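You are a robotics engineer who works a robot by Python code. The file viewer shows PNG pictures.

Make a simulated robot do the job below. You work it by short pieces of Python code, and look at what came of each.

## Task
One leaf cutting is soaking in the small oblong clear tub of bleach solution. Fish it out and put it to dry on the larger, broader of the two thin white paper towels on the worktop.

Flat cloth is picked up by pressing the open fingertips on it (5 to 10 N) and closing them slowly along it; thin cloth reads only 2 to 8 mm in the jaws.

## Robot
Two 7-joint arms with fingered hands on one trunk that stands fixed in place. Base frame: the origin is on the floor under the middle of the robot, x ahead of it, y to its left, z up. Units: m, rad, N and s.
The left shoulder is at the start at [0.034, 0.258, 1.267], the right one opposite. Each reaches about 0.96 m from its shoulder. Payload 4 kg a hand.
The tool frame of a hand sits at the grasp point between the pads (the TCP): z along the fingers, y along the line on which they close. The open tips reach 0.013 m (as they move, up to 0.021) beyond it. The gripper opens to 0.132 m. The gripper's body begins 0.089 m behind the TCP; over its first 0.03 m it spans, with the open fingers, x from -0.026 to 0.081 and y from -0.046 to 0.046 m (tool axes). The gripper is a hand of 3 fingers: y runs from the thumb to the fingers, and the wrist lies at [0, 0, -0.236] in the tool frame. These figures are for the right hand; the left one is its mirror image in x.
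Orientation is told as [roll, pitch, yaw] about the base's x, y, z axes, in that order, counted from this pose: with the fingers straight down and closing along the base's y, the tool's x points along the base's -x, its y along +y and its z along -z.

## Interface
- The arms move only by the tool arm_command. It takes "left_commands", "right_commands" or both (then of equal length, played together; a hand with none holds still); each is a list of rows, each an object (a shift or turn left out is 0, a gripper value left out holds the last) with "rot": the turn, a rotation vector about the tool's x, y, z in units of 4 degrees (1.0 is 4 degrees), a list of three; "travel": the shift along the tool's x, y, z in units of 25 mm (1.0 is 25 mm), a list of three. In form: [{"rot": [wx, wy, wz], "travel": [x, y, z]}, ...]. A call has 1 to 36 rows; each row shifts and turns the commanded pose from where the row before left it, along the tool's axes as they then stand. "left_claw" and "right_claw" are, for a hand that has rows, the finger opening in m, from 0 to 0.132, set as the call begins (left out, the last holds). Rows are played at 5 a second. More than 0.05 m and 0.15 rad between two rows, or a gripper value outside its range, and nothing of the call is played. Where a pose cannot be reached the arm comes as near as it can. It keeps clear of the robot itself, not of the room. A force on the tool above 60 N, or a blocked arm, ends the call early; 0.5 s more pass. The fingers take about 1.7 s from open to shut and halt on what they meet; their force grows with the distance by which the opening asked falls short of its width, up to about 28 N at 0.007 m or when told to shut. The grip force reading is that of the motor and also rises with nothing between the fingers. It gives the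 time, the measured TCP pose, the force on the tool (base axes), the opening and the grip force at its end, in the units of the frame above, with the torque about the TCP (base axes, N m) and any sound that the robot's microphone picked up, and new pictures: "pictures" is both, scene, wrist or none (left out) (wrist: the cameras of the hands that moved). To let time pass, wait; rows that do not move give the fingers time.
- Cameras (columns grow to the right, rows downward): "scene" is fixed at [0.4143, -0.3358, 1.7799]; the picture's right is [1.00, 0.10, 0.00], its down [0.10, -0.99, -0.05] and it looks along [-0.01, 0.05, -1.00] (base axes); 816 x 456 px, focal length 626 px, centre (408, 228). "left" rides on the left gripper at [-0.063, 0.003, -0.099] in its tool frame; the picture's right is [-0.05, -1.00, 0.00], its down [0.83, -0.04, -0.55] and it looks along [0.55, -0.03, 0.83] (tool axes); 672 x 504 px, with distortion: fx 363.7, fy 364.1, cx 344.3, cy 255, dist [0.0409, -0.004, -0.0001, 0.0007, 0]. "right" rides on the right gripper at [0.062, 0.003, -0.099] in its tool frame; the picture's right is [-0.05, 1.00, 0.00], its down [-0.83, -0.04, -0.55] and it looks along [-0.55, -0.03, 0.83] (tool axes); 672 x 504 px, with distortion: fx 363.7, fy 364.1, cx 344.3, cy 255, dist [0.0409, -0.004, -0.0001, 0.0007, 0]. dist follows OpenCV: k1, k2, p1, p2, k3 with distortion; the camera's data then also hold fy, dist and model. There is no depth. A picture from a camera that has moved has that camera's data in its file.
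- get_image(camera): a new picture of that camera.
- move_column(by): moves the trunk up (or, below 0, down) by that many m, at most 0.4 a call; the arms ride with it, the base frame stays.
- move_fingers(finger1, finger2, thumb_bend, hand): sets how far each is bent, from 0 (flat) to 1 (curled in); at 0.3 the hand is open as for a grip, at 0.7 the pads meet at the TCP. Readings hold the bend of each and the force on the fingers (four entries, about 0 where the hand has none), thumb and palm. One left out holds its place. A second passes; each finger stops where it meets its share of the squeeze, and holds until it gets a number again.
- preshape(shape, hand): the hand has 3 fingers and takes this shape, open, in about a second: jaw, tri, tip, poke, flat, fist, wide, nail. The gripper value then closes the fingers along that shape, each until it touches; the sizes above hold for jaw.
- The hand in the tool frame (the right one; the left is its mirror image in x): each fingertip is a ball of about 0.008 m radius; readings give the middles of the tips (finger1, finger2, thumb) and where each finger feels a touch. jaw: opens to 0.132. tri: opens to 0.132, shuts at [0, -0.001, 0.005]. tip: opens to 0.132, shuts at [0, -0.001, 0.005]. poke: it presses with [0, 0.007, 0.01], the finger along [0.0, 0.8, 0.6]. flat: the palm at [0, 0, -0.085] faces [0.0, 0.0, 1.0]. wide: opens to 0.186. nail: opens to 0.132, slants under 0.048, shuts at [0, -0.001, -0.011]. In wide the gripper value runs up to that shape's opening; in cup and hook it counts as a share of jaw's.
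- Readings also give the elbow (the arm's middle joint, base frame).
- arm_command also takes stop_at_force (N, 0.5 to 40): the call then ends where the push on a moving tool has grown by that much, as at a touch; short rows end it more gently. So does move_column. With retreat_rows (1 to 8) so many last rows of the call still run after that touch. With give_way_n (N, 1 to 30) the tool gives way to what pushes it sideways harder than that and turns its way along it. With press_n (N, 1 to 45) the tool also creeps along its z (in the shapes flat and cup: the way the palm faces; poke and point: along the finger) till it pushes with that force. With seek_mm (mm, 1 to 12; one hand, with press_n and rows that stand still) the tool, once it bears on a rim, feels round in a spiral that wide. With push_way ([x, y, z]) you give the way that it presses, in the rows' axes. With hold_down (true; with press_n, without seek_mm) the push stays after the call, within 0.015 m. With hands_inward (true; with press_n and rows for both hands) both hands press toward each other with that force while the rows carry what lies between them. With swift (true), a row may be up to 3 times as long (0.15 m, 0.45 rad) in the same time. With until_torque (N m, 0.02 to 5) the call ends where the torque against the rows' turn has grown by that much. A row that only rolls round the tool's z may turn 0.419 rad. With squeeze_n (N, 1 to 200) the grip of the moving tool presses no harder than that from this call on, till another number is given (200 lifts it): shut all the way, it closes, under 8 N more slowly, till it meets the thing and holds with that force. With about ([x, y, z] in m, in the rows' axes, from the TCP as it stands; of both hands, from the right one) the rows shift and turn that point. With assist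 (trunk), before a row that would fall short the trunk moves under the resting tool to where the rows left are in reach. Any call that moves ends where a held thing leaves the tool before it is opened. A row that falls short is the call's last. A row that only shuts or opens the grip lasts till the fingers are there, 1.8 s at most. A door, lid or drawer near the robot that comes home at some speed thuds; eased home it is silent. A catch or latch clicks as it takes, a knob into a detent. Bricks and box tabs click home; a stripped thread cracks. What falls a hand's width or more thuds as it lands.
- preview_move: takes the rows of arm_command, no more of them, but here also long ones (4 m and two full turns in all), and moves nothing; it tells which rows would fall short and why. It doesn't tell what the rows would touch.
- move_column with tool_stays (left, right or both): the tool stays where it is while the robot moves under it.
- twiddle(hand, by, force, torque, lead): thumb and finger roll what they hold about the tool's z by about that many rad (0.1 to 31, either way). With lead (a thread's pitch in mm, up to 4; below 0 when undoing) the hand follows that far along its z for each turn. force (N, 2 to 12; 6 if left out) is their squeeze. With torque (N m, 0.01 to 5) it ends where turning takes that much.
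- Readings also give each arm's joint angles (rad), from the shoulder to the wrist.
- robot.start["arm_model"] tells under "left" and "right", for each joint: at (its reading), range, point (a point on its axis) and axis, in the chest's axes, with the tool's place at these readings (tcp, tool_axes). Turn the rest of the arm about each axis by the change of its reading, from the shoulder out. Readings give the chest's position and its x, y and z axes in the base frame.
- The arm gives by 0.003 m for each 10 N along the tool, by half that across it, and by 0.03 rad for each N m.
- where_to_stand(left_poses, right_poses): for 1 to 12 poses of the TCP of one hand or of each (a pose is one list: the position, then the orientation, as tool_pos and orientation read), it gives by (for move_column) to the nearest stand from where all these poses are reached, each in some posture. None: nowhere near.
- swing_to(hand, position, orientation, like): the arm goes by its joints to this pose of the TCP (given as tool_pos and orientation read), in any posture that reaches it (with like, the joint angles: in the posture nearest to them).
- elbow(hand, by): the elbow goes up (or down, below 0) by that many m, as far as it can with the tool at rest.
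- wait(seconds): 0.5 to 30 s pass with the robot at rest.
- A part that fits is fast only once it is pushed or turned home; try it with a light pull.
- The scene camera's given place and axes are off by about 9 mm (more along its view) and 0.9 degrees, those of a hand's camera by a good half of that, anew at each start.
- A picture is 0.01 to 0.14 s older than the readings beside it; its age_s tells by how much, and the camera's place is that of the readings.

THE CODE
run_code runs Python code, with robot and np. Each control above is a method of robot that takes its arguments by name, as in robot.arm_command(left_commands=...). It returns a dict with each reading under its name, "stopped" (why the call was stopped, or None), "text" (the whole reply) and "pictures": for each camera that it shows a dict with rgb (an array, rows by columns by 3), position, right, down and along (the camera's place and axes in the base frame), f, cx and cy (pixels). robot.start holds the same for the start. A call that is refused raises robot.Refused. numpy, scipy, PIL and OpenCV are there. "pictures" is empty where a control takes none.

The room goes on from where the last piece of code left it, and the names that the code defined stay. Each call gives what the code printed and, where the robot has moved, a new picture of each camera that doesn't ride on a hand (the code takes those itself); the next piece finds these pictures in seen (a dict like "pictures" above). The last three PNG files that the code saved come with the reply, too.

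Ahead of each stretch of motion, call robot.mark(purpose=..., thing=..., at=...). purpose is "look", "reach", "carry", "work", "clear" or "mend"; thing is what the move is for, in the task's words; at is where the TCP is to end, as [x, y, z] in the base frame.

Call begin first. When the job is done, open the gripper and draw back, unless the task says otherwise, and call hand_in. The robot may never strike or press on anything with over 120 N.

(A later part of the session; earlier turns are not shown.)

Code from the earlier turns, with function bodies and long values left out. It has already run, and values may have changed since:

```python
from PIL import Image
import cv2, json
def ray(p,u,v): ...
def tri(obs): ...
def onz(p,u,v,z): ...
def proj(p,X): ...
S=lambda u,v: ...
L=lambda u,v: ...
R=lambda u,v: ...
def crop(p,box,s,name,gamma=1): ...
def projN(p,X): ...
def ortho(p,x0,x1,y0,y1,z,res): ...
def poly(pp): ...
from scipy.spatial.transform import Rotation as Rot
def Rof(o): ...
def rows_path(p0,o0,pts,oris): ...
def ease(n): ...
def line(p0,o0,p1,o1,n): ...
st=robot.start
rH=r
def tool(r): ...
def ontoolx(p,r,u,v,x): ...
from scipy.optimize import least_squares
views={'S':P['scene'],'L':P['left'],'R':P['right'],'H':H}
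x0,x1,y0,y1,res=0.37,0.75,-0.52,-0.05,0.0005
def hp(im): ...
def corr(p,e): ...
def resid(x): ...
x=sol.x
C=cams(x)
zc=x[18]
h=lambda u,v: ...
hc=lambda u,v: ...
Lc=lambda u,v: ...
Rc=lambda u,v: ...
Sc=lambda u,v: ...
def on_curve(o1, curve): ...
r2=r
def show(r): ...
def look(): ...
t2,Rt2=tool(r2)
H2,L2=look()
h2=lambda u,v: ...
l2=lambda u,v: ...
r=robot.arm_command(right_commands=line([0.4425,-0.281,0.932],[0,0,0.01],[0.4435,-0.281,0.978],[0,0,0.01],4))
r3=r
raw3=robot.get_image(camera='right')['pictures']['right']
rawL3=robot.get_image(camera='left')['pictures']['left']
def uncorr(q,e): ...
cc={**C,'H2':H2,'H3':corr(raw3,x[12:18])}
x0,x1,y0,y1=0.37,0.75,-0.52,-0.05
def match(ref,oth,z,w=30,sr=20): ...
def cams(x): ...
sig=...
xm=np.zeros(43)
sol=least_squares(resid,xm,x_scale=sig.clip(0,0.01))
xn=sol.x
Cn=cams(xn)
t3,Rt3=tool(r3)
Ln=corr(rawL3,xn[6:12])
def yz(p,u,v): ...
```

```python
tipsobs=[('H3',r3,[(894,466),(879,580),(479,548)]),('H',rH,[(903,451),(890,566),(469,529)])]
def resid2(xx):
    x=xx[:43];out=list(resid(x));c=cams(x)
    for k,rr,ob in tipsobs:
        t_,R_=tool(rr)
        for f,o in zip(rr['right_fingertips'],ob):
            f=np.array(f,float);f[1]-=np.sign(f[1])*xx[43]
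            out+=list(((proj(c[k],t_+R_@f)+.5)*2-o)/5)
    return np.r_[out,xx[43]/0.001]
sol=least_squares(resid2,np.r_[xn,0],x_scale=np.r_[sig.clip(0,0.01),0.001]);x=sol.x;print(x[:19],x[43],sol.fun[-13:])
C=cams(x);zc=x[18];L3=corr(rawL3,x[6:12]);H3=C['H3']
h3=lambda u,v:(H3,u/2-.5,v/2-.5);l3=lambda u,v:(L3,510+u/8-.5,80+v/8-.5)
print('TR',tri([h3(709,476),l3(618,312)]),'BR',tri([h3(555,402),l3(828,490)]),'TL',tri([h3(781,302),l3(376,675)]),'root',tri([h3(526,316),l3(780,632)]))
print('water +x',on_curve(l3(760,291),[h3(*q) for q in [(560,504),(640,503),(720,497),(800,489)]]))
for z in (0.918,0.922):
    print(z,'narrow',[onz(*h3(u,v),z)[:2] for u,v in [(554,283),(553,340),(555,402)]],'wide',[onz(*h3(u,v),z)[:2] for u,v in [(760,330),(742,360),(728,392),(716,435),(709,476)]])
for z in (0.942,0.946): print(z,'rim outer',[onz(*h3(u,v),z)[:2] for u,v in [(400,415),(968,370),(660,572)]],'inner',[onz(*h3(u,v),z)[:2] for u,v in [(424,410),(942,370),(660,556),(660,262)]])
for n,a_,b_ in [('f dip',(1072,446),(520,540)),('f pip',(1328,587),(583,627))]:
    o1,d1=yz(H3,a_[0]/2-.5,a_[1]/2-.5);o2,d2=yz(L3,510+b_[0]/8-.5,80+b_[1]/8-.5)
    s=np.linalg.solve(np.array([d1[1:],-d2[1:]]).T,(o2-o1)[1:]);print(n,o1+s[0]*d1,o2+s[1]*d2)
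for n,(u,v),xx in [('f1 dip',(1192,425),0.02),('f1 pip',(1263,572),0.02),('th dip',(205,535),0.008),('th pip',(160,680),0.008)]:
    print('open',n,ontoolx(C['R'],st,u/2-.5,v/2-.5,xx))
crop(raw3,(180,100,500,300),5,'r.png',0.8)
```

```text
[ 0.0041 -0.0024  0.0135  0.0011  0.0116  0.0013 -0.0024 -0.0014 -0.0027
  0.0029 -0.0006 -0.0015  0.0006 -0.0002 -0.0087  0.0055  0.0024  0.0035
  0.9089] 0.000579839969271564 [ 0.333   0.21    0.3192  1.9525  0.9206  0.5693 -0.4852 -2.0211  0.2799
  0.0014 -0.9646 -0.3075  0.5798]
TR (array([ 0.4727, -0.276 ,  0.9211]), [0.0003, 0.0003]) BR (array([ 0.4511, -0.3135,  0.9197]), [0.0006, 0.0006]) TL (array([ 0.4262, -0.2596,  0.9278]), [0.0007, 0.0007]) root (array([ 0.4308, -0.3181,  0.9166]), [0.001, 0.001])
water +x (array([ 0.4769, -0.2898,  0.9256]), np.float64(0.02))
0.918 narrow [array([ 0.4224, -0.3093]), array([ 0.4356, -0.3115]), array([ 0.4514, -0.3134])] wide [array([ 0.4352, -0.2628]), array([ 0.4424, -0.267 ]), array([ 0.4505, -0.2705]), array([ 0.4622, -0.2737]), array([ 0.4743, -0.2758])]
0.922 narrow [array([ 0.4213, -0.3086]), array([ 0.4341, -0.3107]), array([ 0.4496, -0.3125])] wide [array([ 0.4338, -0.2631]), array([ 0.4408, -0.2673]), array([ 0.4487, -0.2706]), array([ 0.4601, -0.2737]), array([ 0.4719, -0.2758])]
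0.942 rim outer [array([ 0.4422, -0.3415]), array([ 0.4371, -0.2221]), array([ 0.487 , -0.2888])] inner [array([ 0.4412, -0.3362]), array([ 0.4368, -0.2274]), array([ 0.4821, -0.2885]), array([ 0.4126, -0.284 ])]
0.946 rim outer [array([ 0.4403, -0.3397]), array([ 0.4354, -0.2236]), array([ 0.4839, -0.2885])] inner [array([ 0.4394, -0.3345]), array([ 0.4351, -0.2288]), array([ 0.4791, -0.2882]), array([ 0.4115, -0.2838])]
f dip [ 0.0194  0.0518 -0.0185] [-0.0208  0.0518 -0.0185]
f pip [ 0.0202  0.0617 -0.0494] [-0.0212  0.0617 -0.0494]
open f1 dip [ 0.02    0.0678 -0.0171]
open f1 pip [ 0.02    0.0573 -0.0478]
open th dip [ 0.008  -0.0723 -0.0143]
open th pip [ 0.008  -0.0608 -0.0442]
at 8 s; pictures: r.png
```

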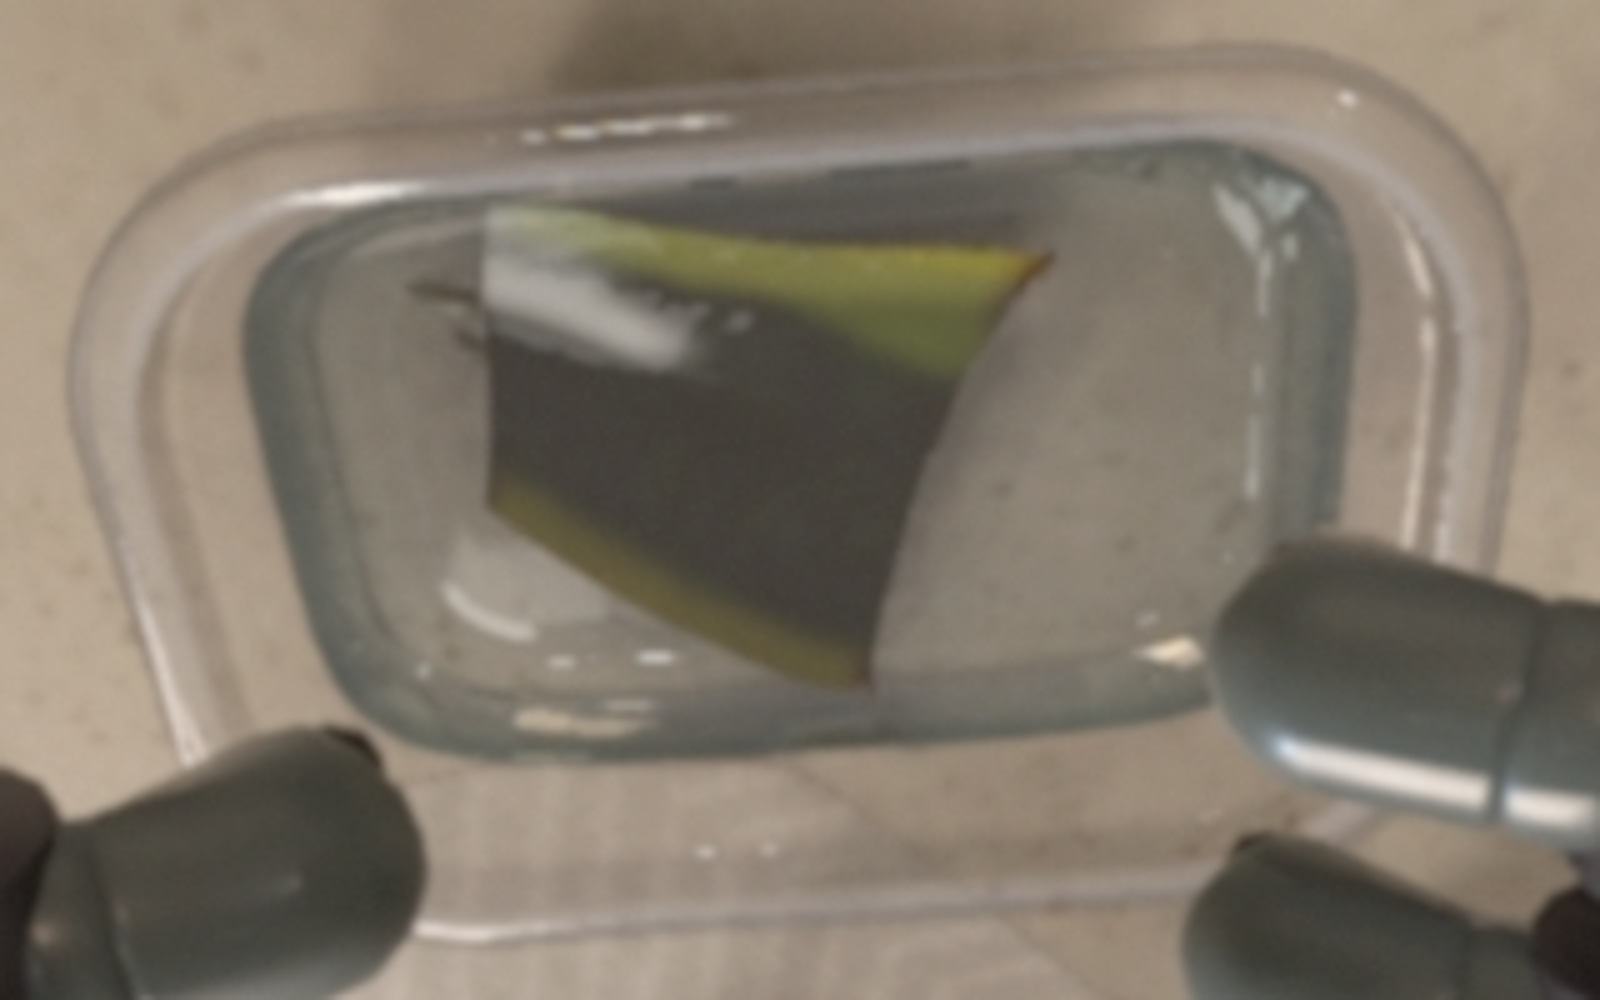

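```python
robot.mark(purpose='reach',thing='leaf cutting in the tub',at=[0.4425,-0.287,0.932])
r=robot.preshape(shape='jaw',hand='right')
yg=np.radians(-10)
r=robot.arm_command(right_commands=line(r['right_tool_pos'],r['right_orientation'],[0.4425,-0.287,0.972],[0,0,yg],6),right_claw=0.052)
show(r);r4=r
H4,L4=look()
```

```text
t 10.6
stopped None
right_tool_pos [0.442, -0.2875, 0.9711]
right_orientation [-0.002, -0.002, -0.169]
right_force [0.3, 0.7, -0.1]
right_wrist_torque [0.01, 0.02, 0.03]
right_finger_gap 0.0556
right_finger_force 0.1
right_finger forces [0.0, 0.0, 0.0, 0.1, 0.1, 0.1]
right_fingertips [[0.0114, 0.0355, 0.0044], [-0.0122, 0.0339, 0.0048], [-0.0001, -0.0377, 0.0043]]
["right joints allow a turn about the tool's z of: [0.524, -5.411]"]
at 11 s; pictures: scene, r.png, l.png
```

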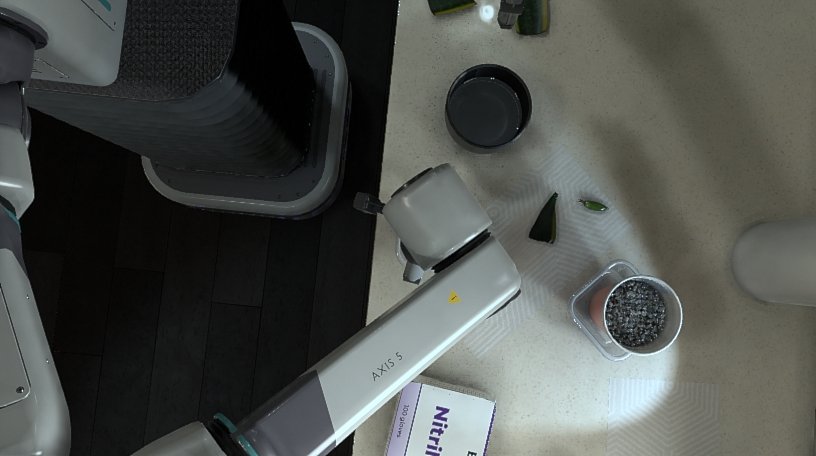

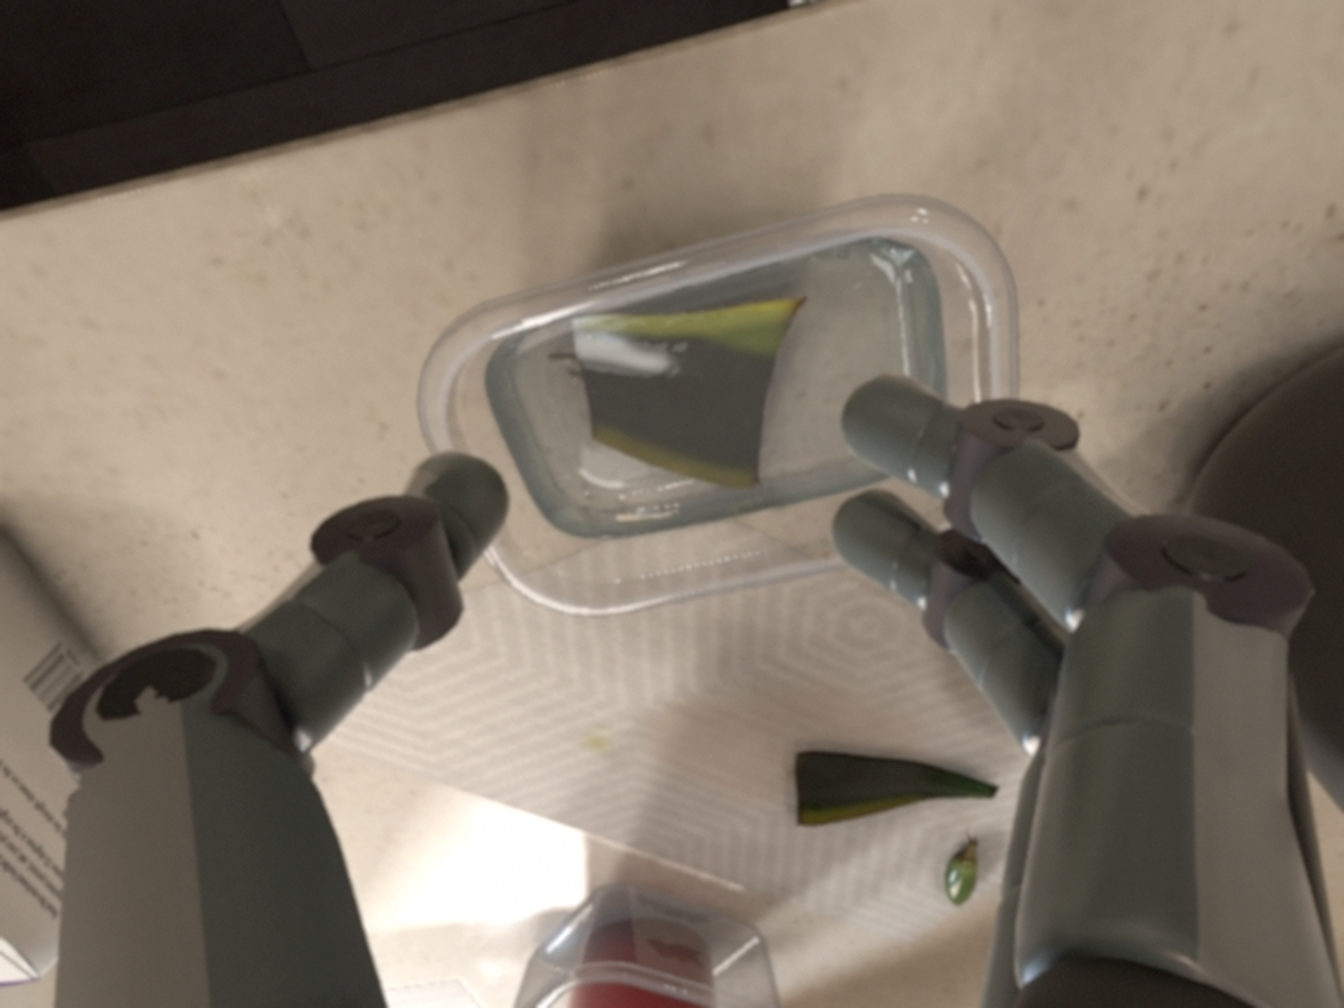

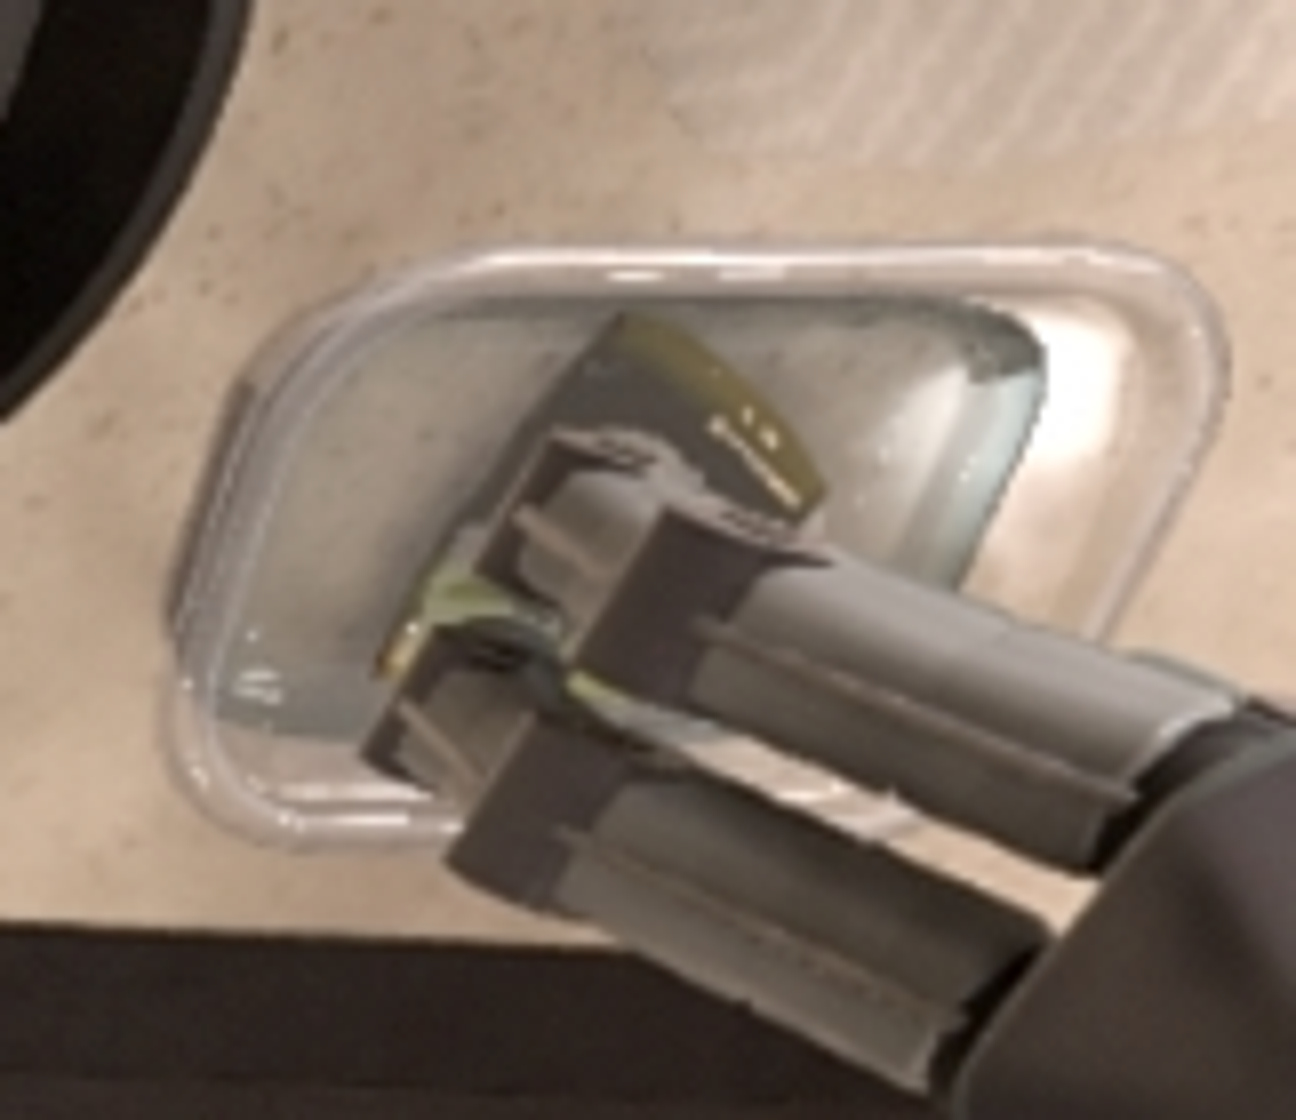

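```python
g4=robot.get_image(camera='right');print({k:g4.get(k) for k in ['t','right_finger_gap','right_fingertips','right_tool_pos','right_orientation']})
H4=corr(g4['pictures']['right'],x[12:18])
h4=lambda u,v:(H4,u/2-.5,v/2-.5)
for n,(u,v),xx in [('f1 dip',(1018,420),0.02),('f1 dip outer',(1079,435),0.02),('f1 pip',(1205,557),0.02),('f1 pip outer',(1313,592),0.02),('th dip',(374,525),0.008),('th dip outer',(312,548),0.008),('th pip',(158,680),0.008),('th pip outer',(50,728),0.008),('th tip',(465,497),0),('f1 tip',(884,417),0.0115),('f2 tip',(872,530),-0.012)]:
    print(n,ontoolx(H4,r4,u/2-.5,v/2-.5,xx))
print('nail th dip',ontoolx(H3,r3,316/2-.5,538/2-.5,0.008))
t4,Rt4=tool(r4)
for z in (0.918,):
    print('narrow',[onz(*h4(u,v),z)[:2] for u,v in [(572,320),(583,380),(593,436)]],'wide',[onz(*h4(u,v),z)[:2] for u,v in [(785,340),(772,375),(763,420),(758,485)]])
a=ortho(H4,0.39,0.51,-0.355,-0.205,0.946,0.00015);b=ortho(H4,0.39,0.51,-0.355,-0.205,0.918,0.00015)
def draw(im,pts,rad,col):
    for q in pts: cv2.circle(im,(int((q[0]-0.39)/0.00015),int((-0.205-q[1])/0.00015)),int(rad/0.00015),col,2)
draw(b,[t4+Rt4@np.array(f) for f in r4['right_fingertips']],0.008,(255,0,0))
draw(a,[t4+Rt4@np.array(f) for f in [(0.012,0.048,0),(-0.012,0.047,0),(0,-0.047,0)]],0.008,(255,0,0))
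Image.fromarray(np.hstack([a,b])).save('o4.png')
```

```text
{'t': None, 'right_finger_gap': None, 'right_fingertips': None, 'right_tool_pos': None, 'right_orientation': None}
f1 dip [ 0.02    0.0459 -0.0141]
f1 dip outer [ 0.02    0.0518 -0.0193]
f1 pip [ 0.02    0.0523 -0.0462]
f1 pip outer [ 0.02    0.0586 -0.0521]
th dip [ 0.008  -0.0484 -0.0147]
th dip outer [ 0.008  -0.0555 -0.02  ]
th pip [ 0.008  -0.0622 -0.0451]
th pip outer [ 0.008  -0.0698 -0.0515]
th tip [ 0.     -0.0415  0.0053]
f1 tip [0.0115 0.0328 0.0059]
f2 tip [-0.012   0.0328  0.006 ]
nail th dip [ 0.008  -0.0559 -0.0152]
narrow [array([ 0.4223, -0.3107]), array([ 0.4365, -0.3126]), array([ 0.4511, -0.3147])] wide [array([ 0.4374, -0.2651]), array([ 0.4451, -0.2693]), array([ 0.4561, -0.2733]), array([ 0.474 , -0.2776])]
at 11 s; pictures: o4.png
```

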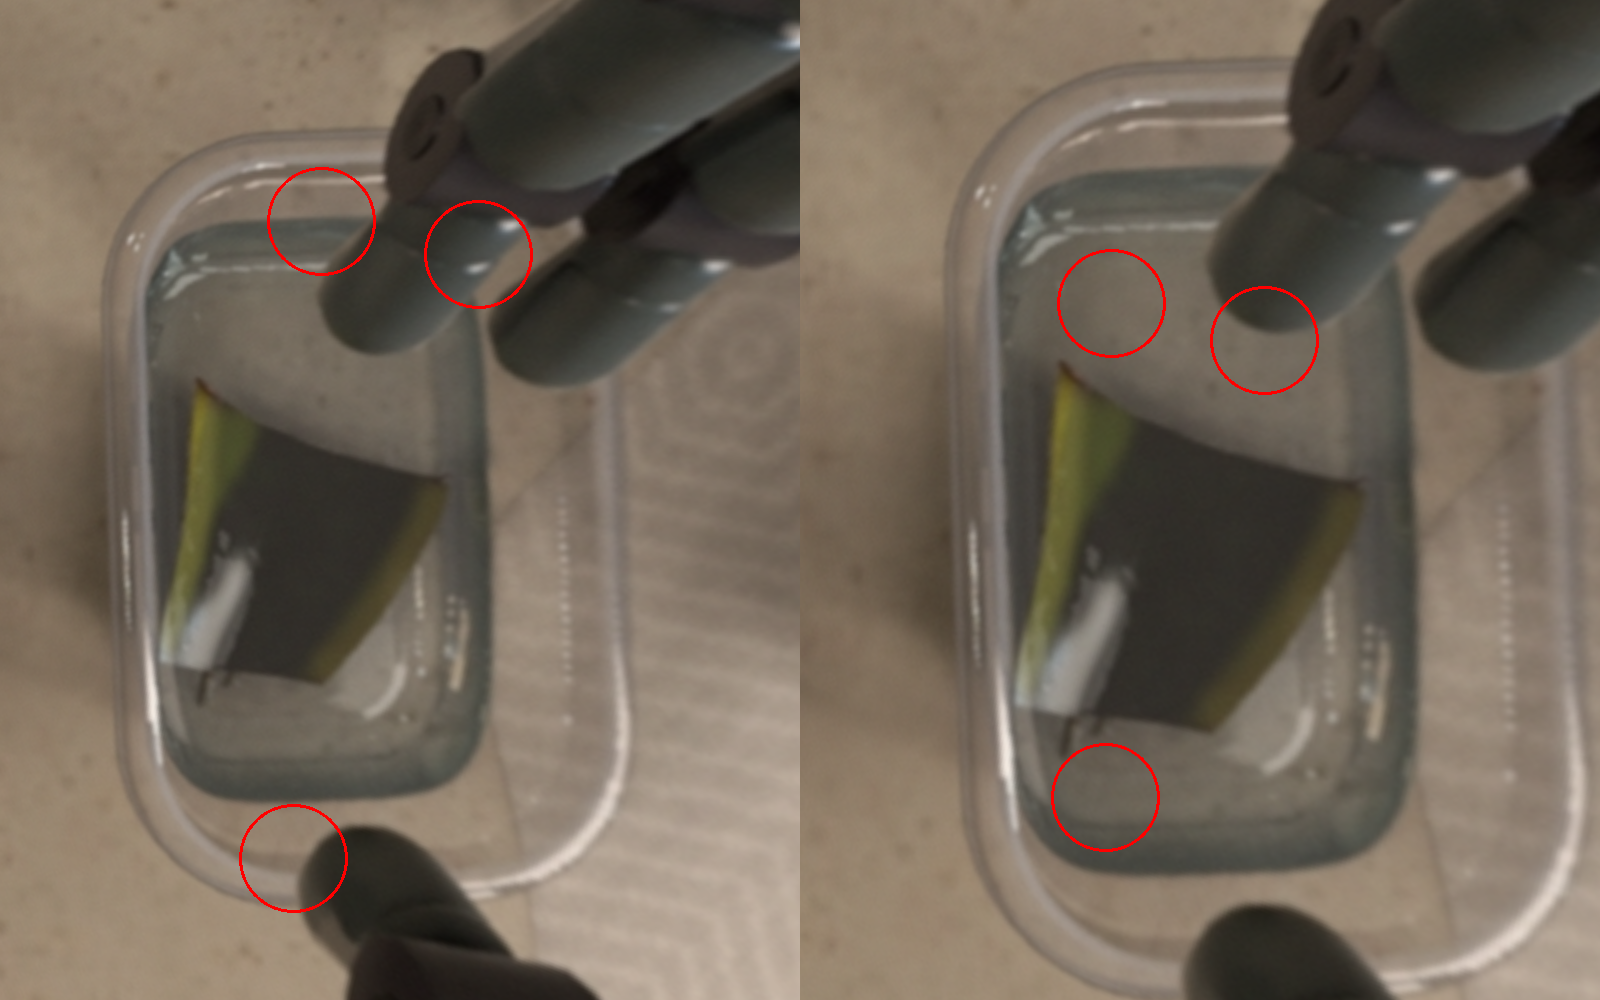

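```python
C['H4']=H4
def hp2(im,s=3,b=14):
    g=np.log(cv2.cvtColor(im,cv2.COLOR_RGB2GRAY).astype(np.float32)+5)
    return cv2.GaussianBlur(g,(0,0),s)-cv2.GaussianBlur(g,(0,0),b)
ims=[ortho(C[k],0.40,0.50,-0.345,-0.215,0.909,0.0002) for k in ['S','H','H3','L']]
Image.fromarray(np.vstack([np.hstack(ims),np.hstack([np.repeat(np.clip(128+hp2(i)*2200,0,255).astype(np.uint8)[...,None],3,2) for i in ims])])).save('o5.png')
print(r4['right_bend'])
```

```text
[0.54, 0.54, 0.52]
at 11 s; pictures: o5.png
```

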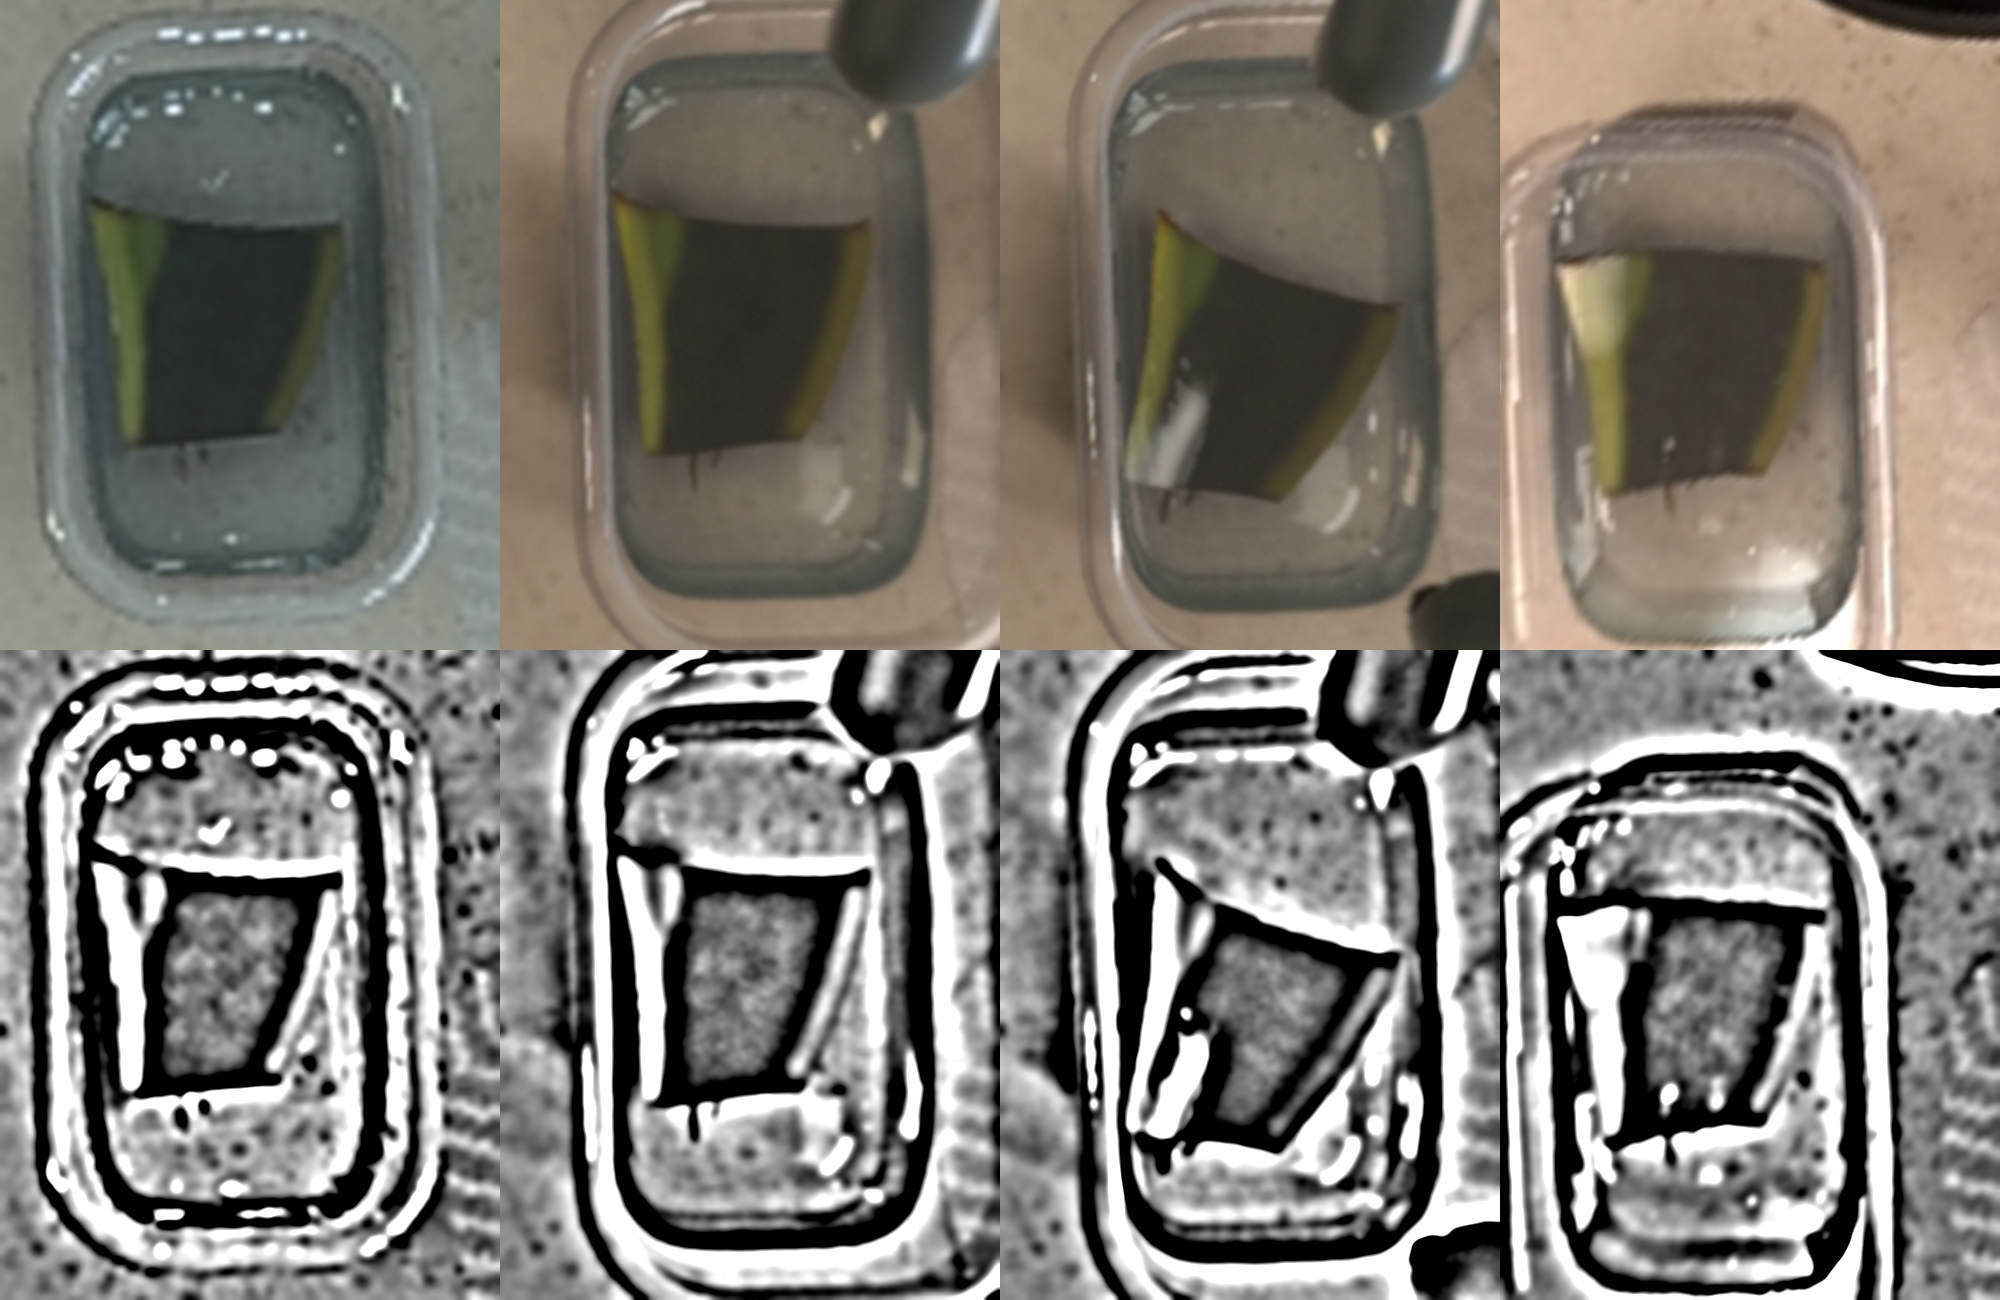

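```python
r=robot.move_fingers(thumb_bend=0.0,hand='right')
show(r);print(r['right_bend'],r['right_shape']);r5=r
H5,L5=look()
```

```text
t 11.9
stopped None
right_tool_pos [0.4419, -0.2875, 0.9712]
right_orientation [-0.002, -0.002, -0.167]
right_force [-0.4, 0.4, 0.5]
right_wrist_torque [-0.02, 0.02, 0.04]
right_finger_gap 0.1003
right_finger_force 0.1
right_finger forces [0.0, 0.0, 0.0, 0.0, 0.0, 0.1]
right_fingertips [[0.0119, 0.0332, 0.0047], [-0.0121, 0.033, 0.0049], [-0.0005, -0.0808, -0.0012]]
[]
[0.55, 0.55, 0.36] fingers
at 12 s; pictures: scene, r.png, l.png
```

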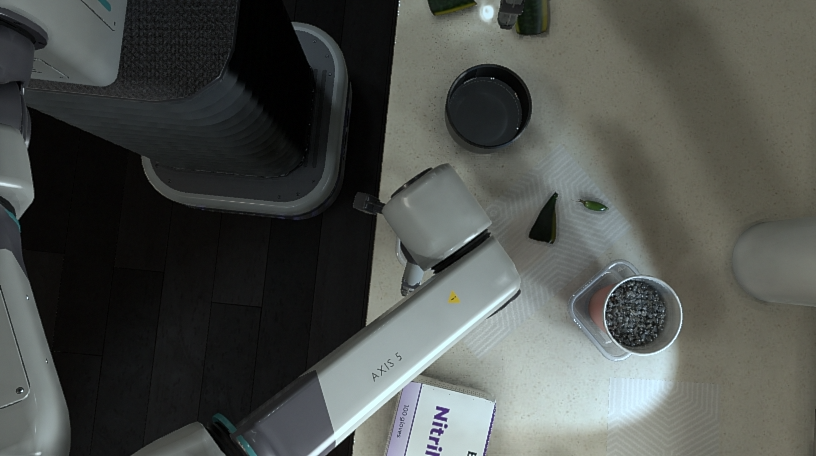

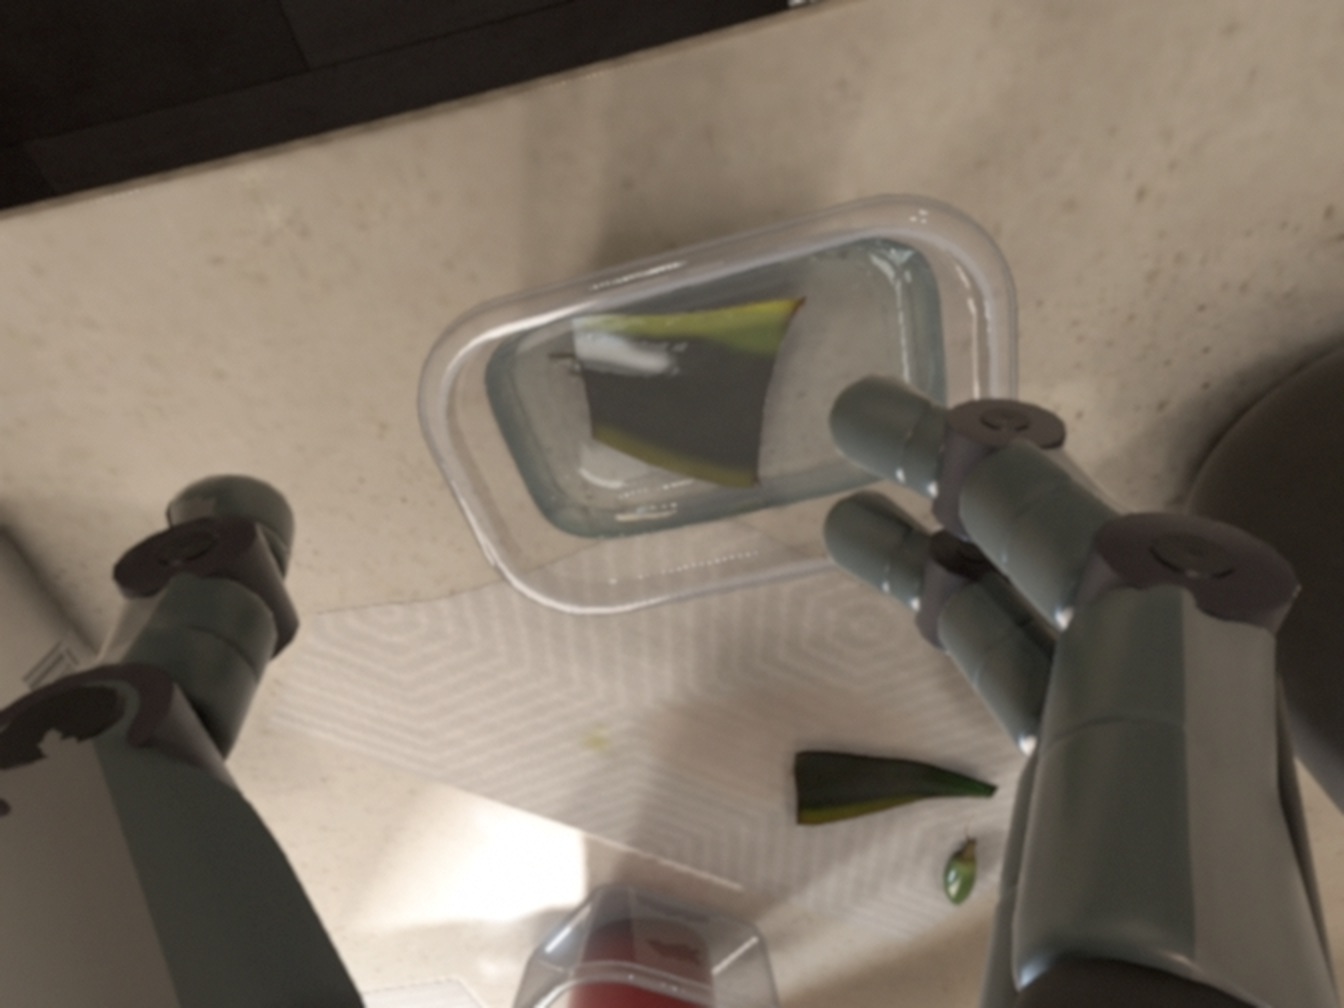

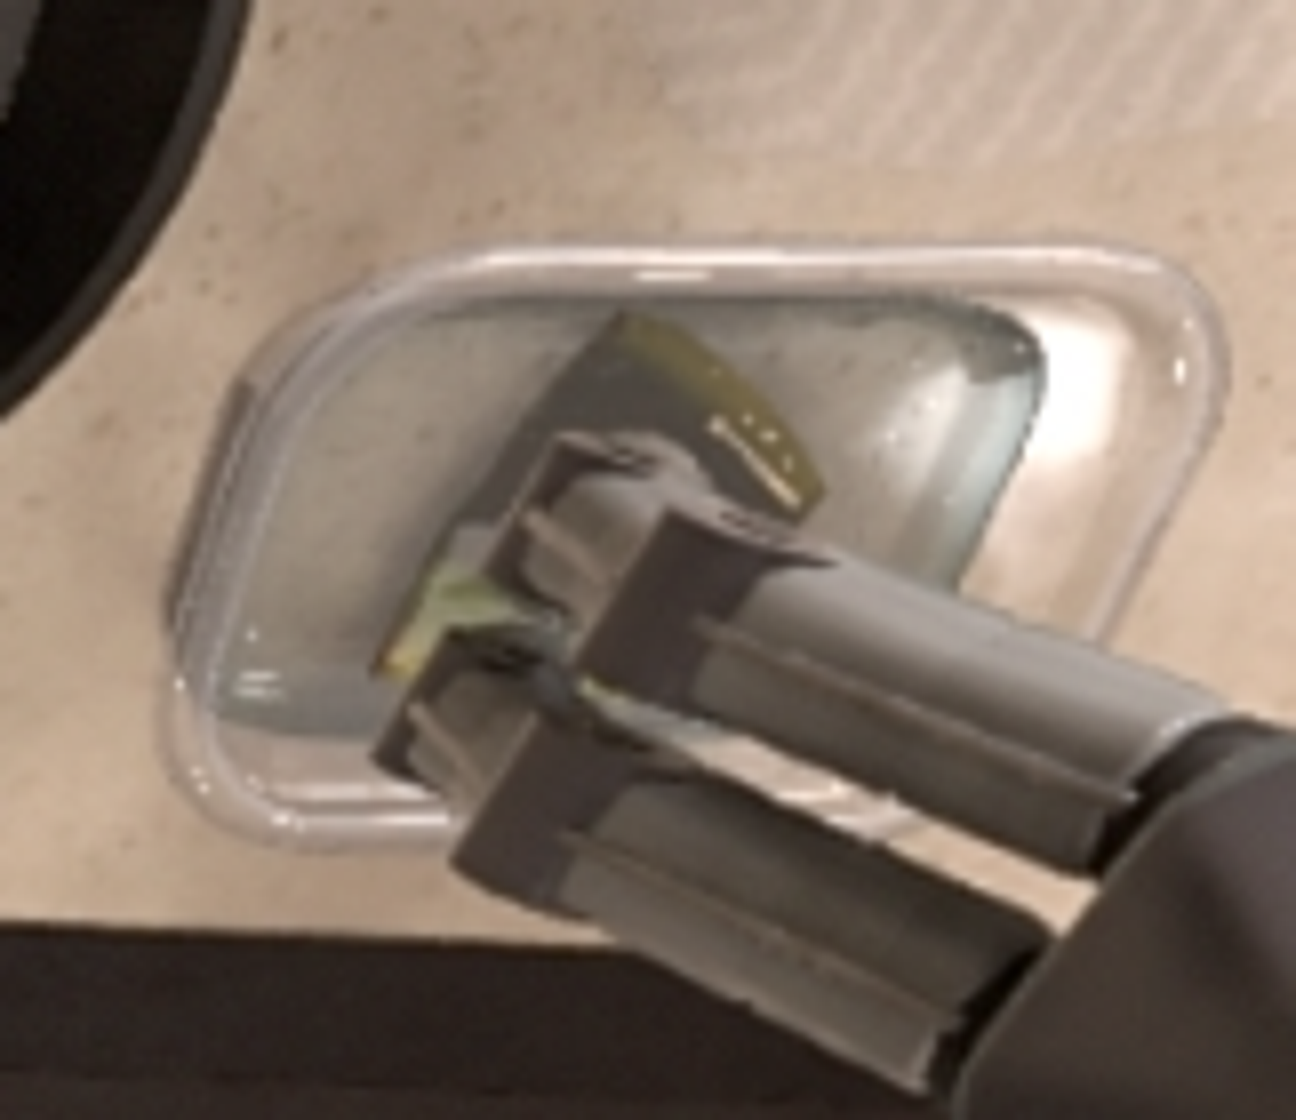

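```python
r=robot.wait(seconds=0.5)
show(r);print(r['right_bend'],r['right_shape']);r5=r
H5,L5=look()
for n,(u,v),xx in [('th dip',(187,548),0.0095),('th pip',(70,708),0.0095),('f dip',(1004,420),0.02),('f pip',(1192,555),0.02)]:
    print(n,ontoolx(H5,r5,u/2-.5,v/2-.5,xx))
```

```text
t 12.4
stopped None
right_tool_pos [0.442, -0.2875, 0.9713]
right_orientation [-0.002, -0.002, -0.167]
right_force [-0.3, -0.4, 0.4]
right_wrist_torque [0.01, 0.01, 0.0]
right_finger_gap 0.1108
right_finger_force 0.1
right_finger forces [0.0, 0.1, 0.0, 0.0, 0.0, 0.0]
right_fingertips [[0.0119, 0.0332, 0.0047], [-0.0121, 0.033, 0.0049], [-0.0001, -0.0912, -0.0056]]
[]
[0.55, 0.55, 0.32] fingers
th dip [ 0.0095 -0.0724 -0.0205]
th pip [ 0.0095 -0.0679 -0.0501]
f dip [ 0.02    0.0441 -0.014 ]
f pip [ 0.02    0.0513 -0.0459]
at 12 s; pictures: scene, r.png, l.png
```

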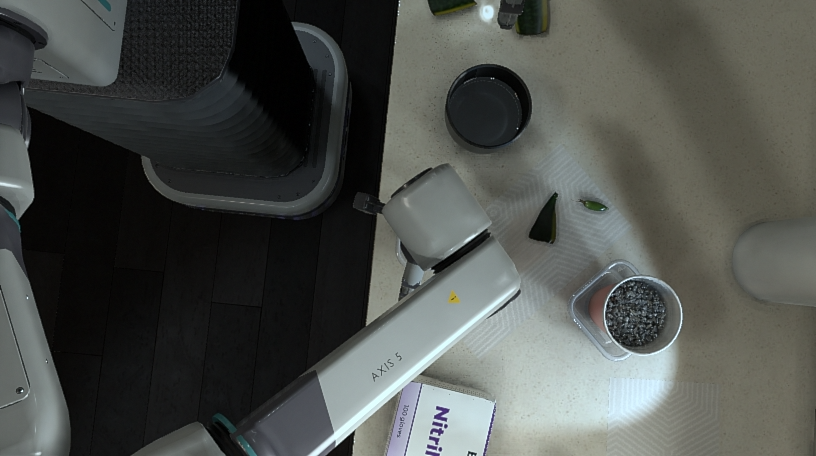

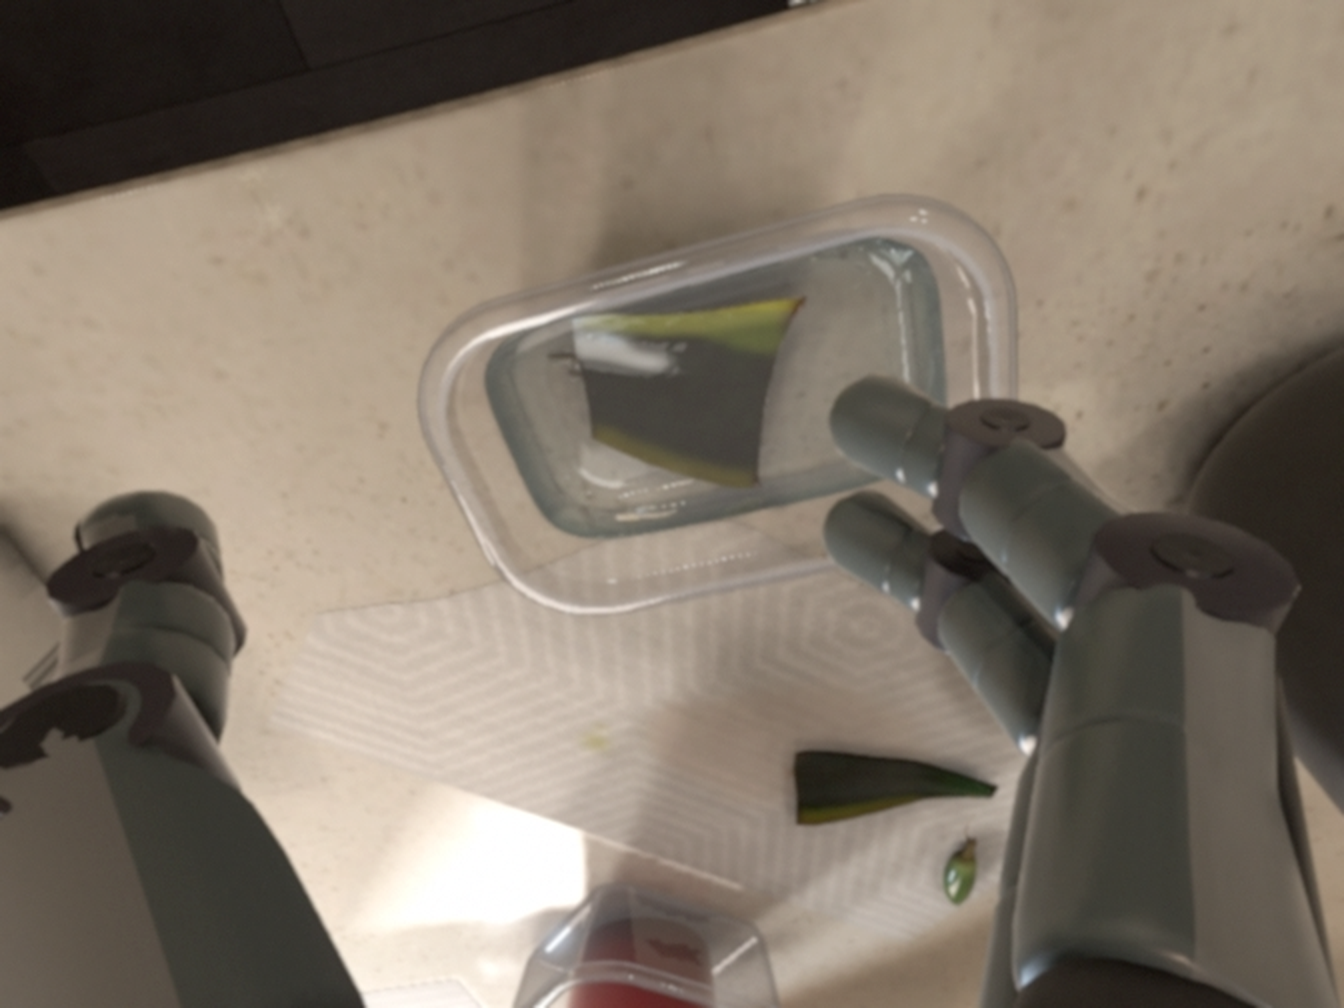

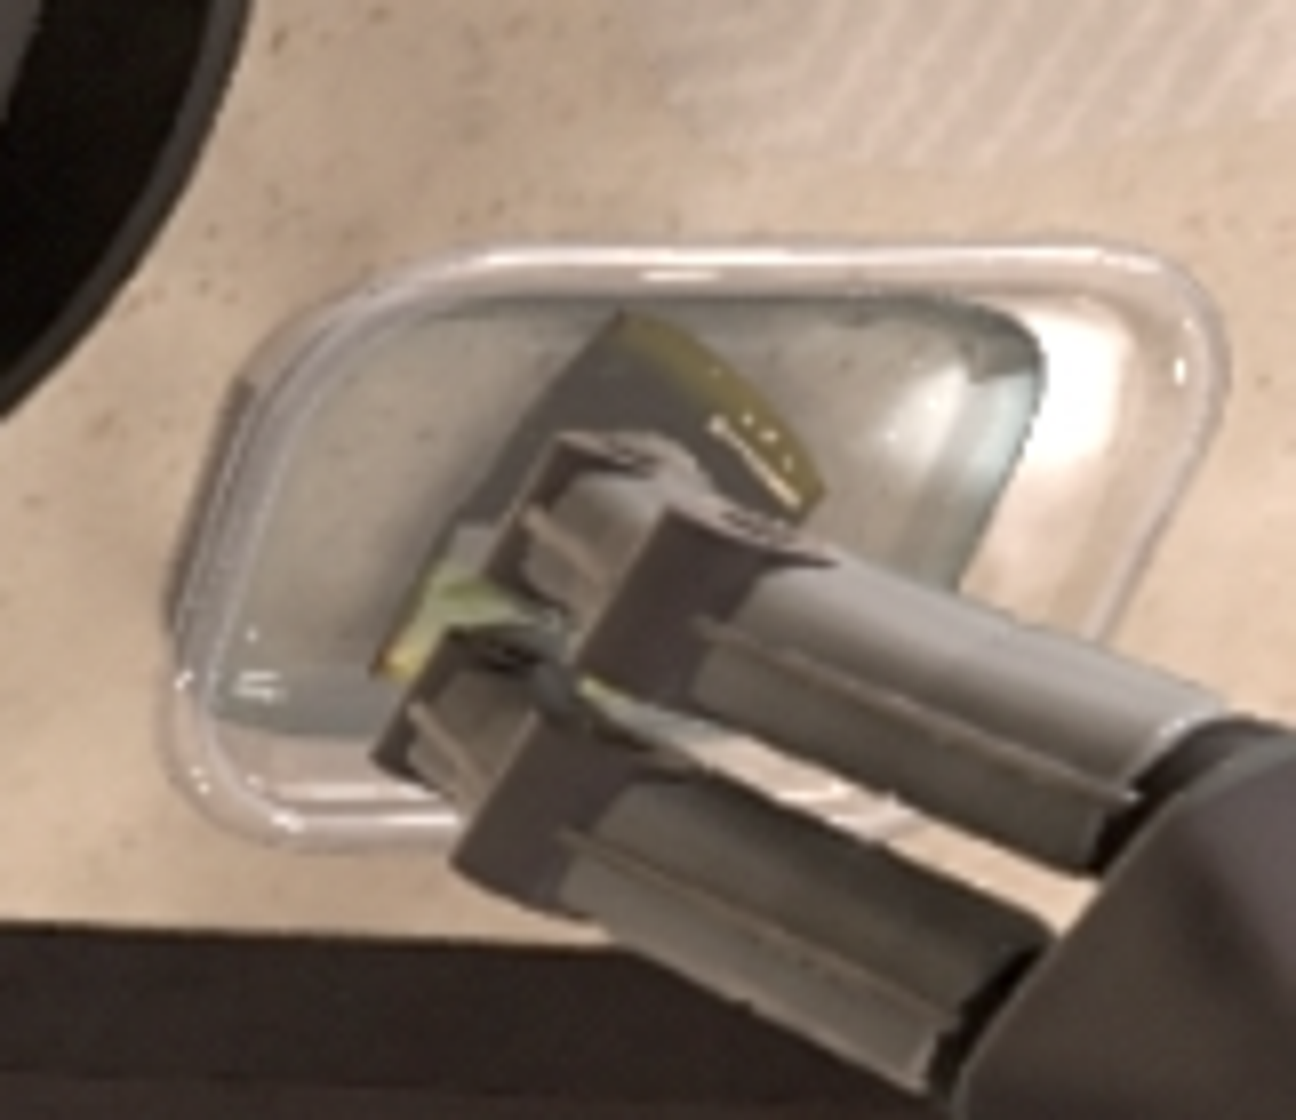

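```python
robot.mark(purpose='mend',thing='leaf cutting in the tub',at=[0.442,-0.2875,0.971])
r=robot.preshape(shape='flat',hand='right')
show(r);print(r['right_bend'],r['right_shape']);r6=r
H6,L6=look()
```

```text
t 13.3
stopped None
right_tool_pos [0.4419, -0.2875, 0.9712]
right_orientation [-0.002, -0.002, -0.167]
right_force [0.1, -0.3, -0.1]
right_wrist_torque [0.01, -0.03, 0.01]
right_finger_gap 0.0
right_finger_force 0.2
right_finger forces [0.0, 0.1, 0.0, 0.0, 0.1, 0.0]
right_fingertips [[0.0121, 0.0211, 0.0165], [-0.0124, 0.0212, 0.0161], [0.0, 0.0197, 0.0028]]
[]
[0.58, 0.57, 0.16] flat
at 13 s; pictures: scene, r.png, l.png
```

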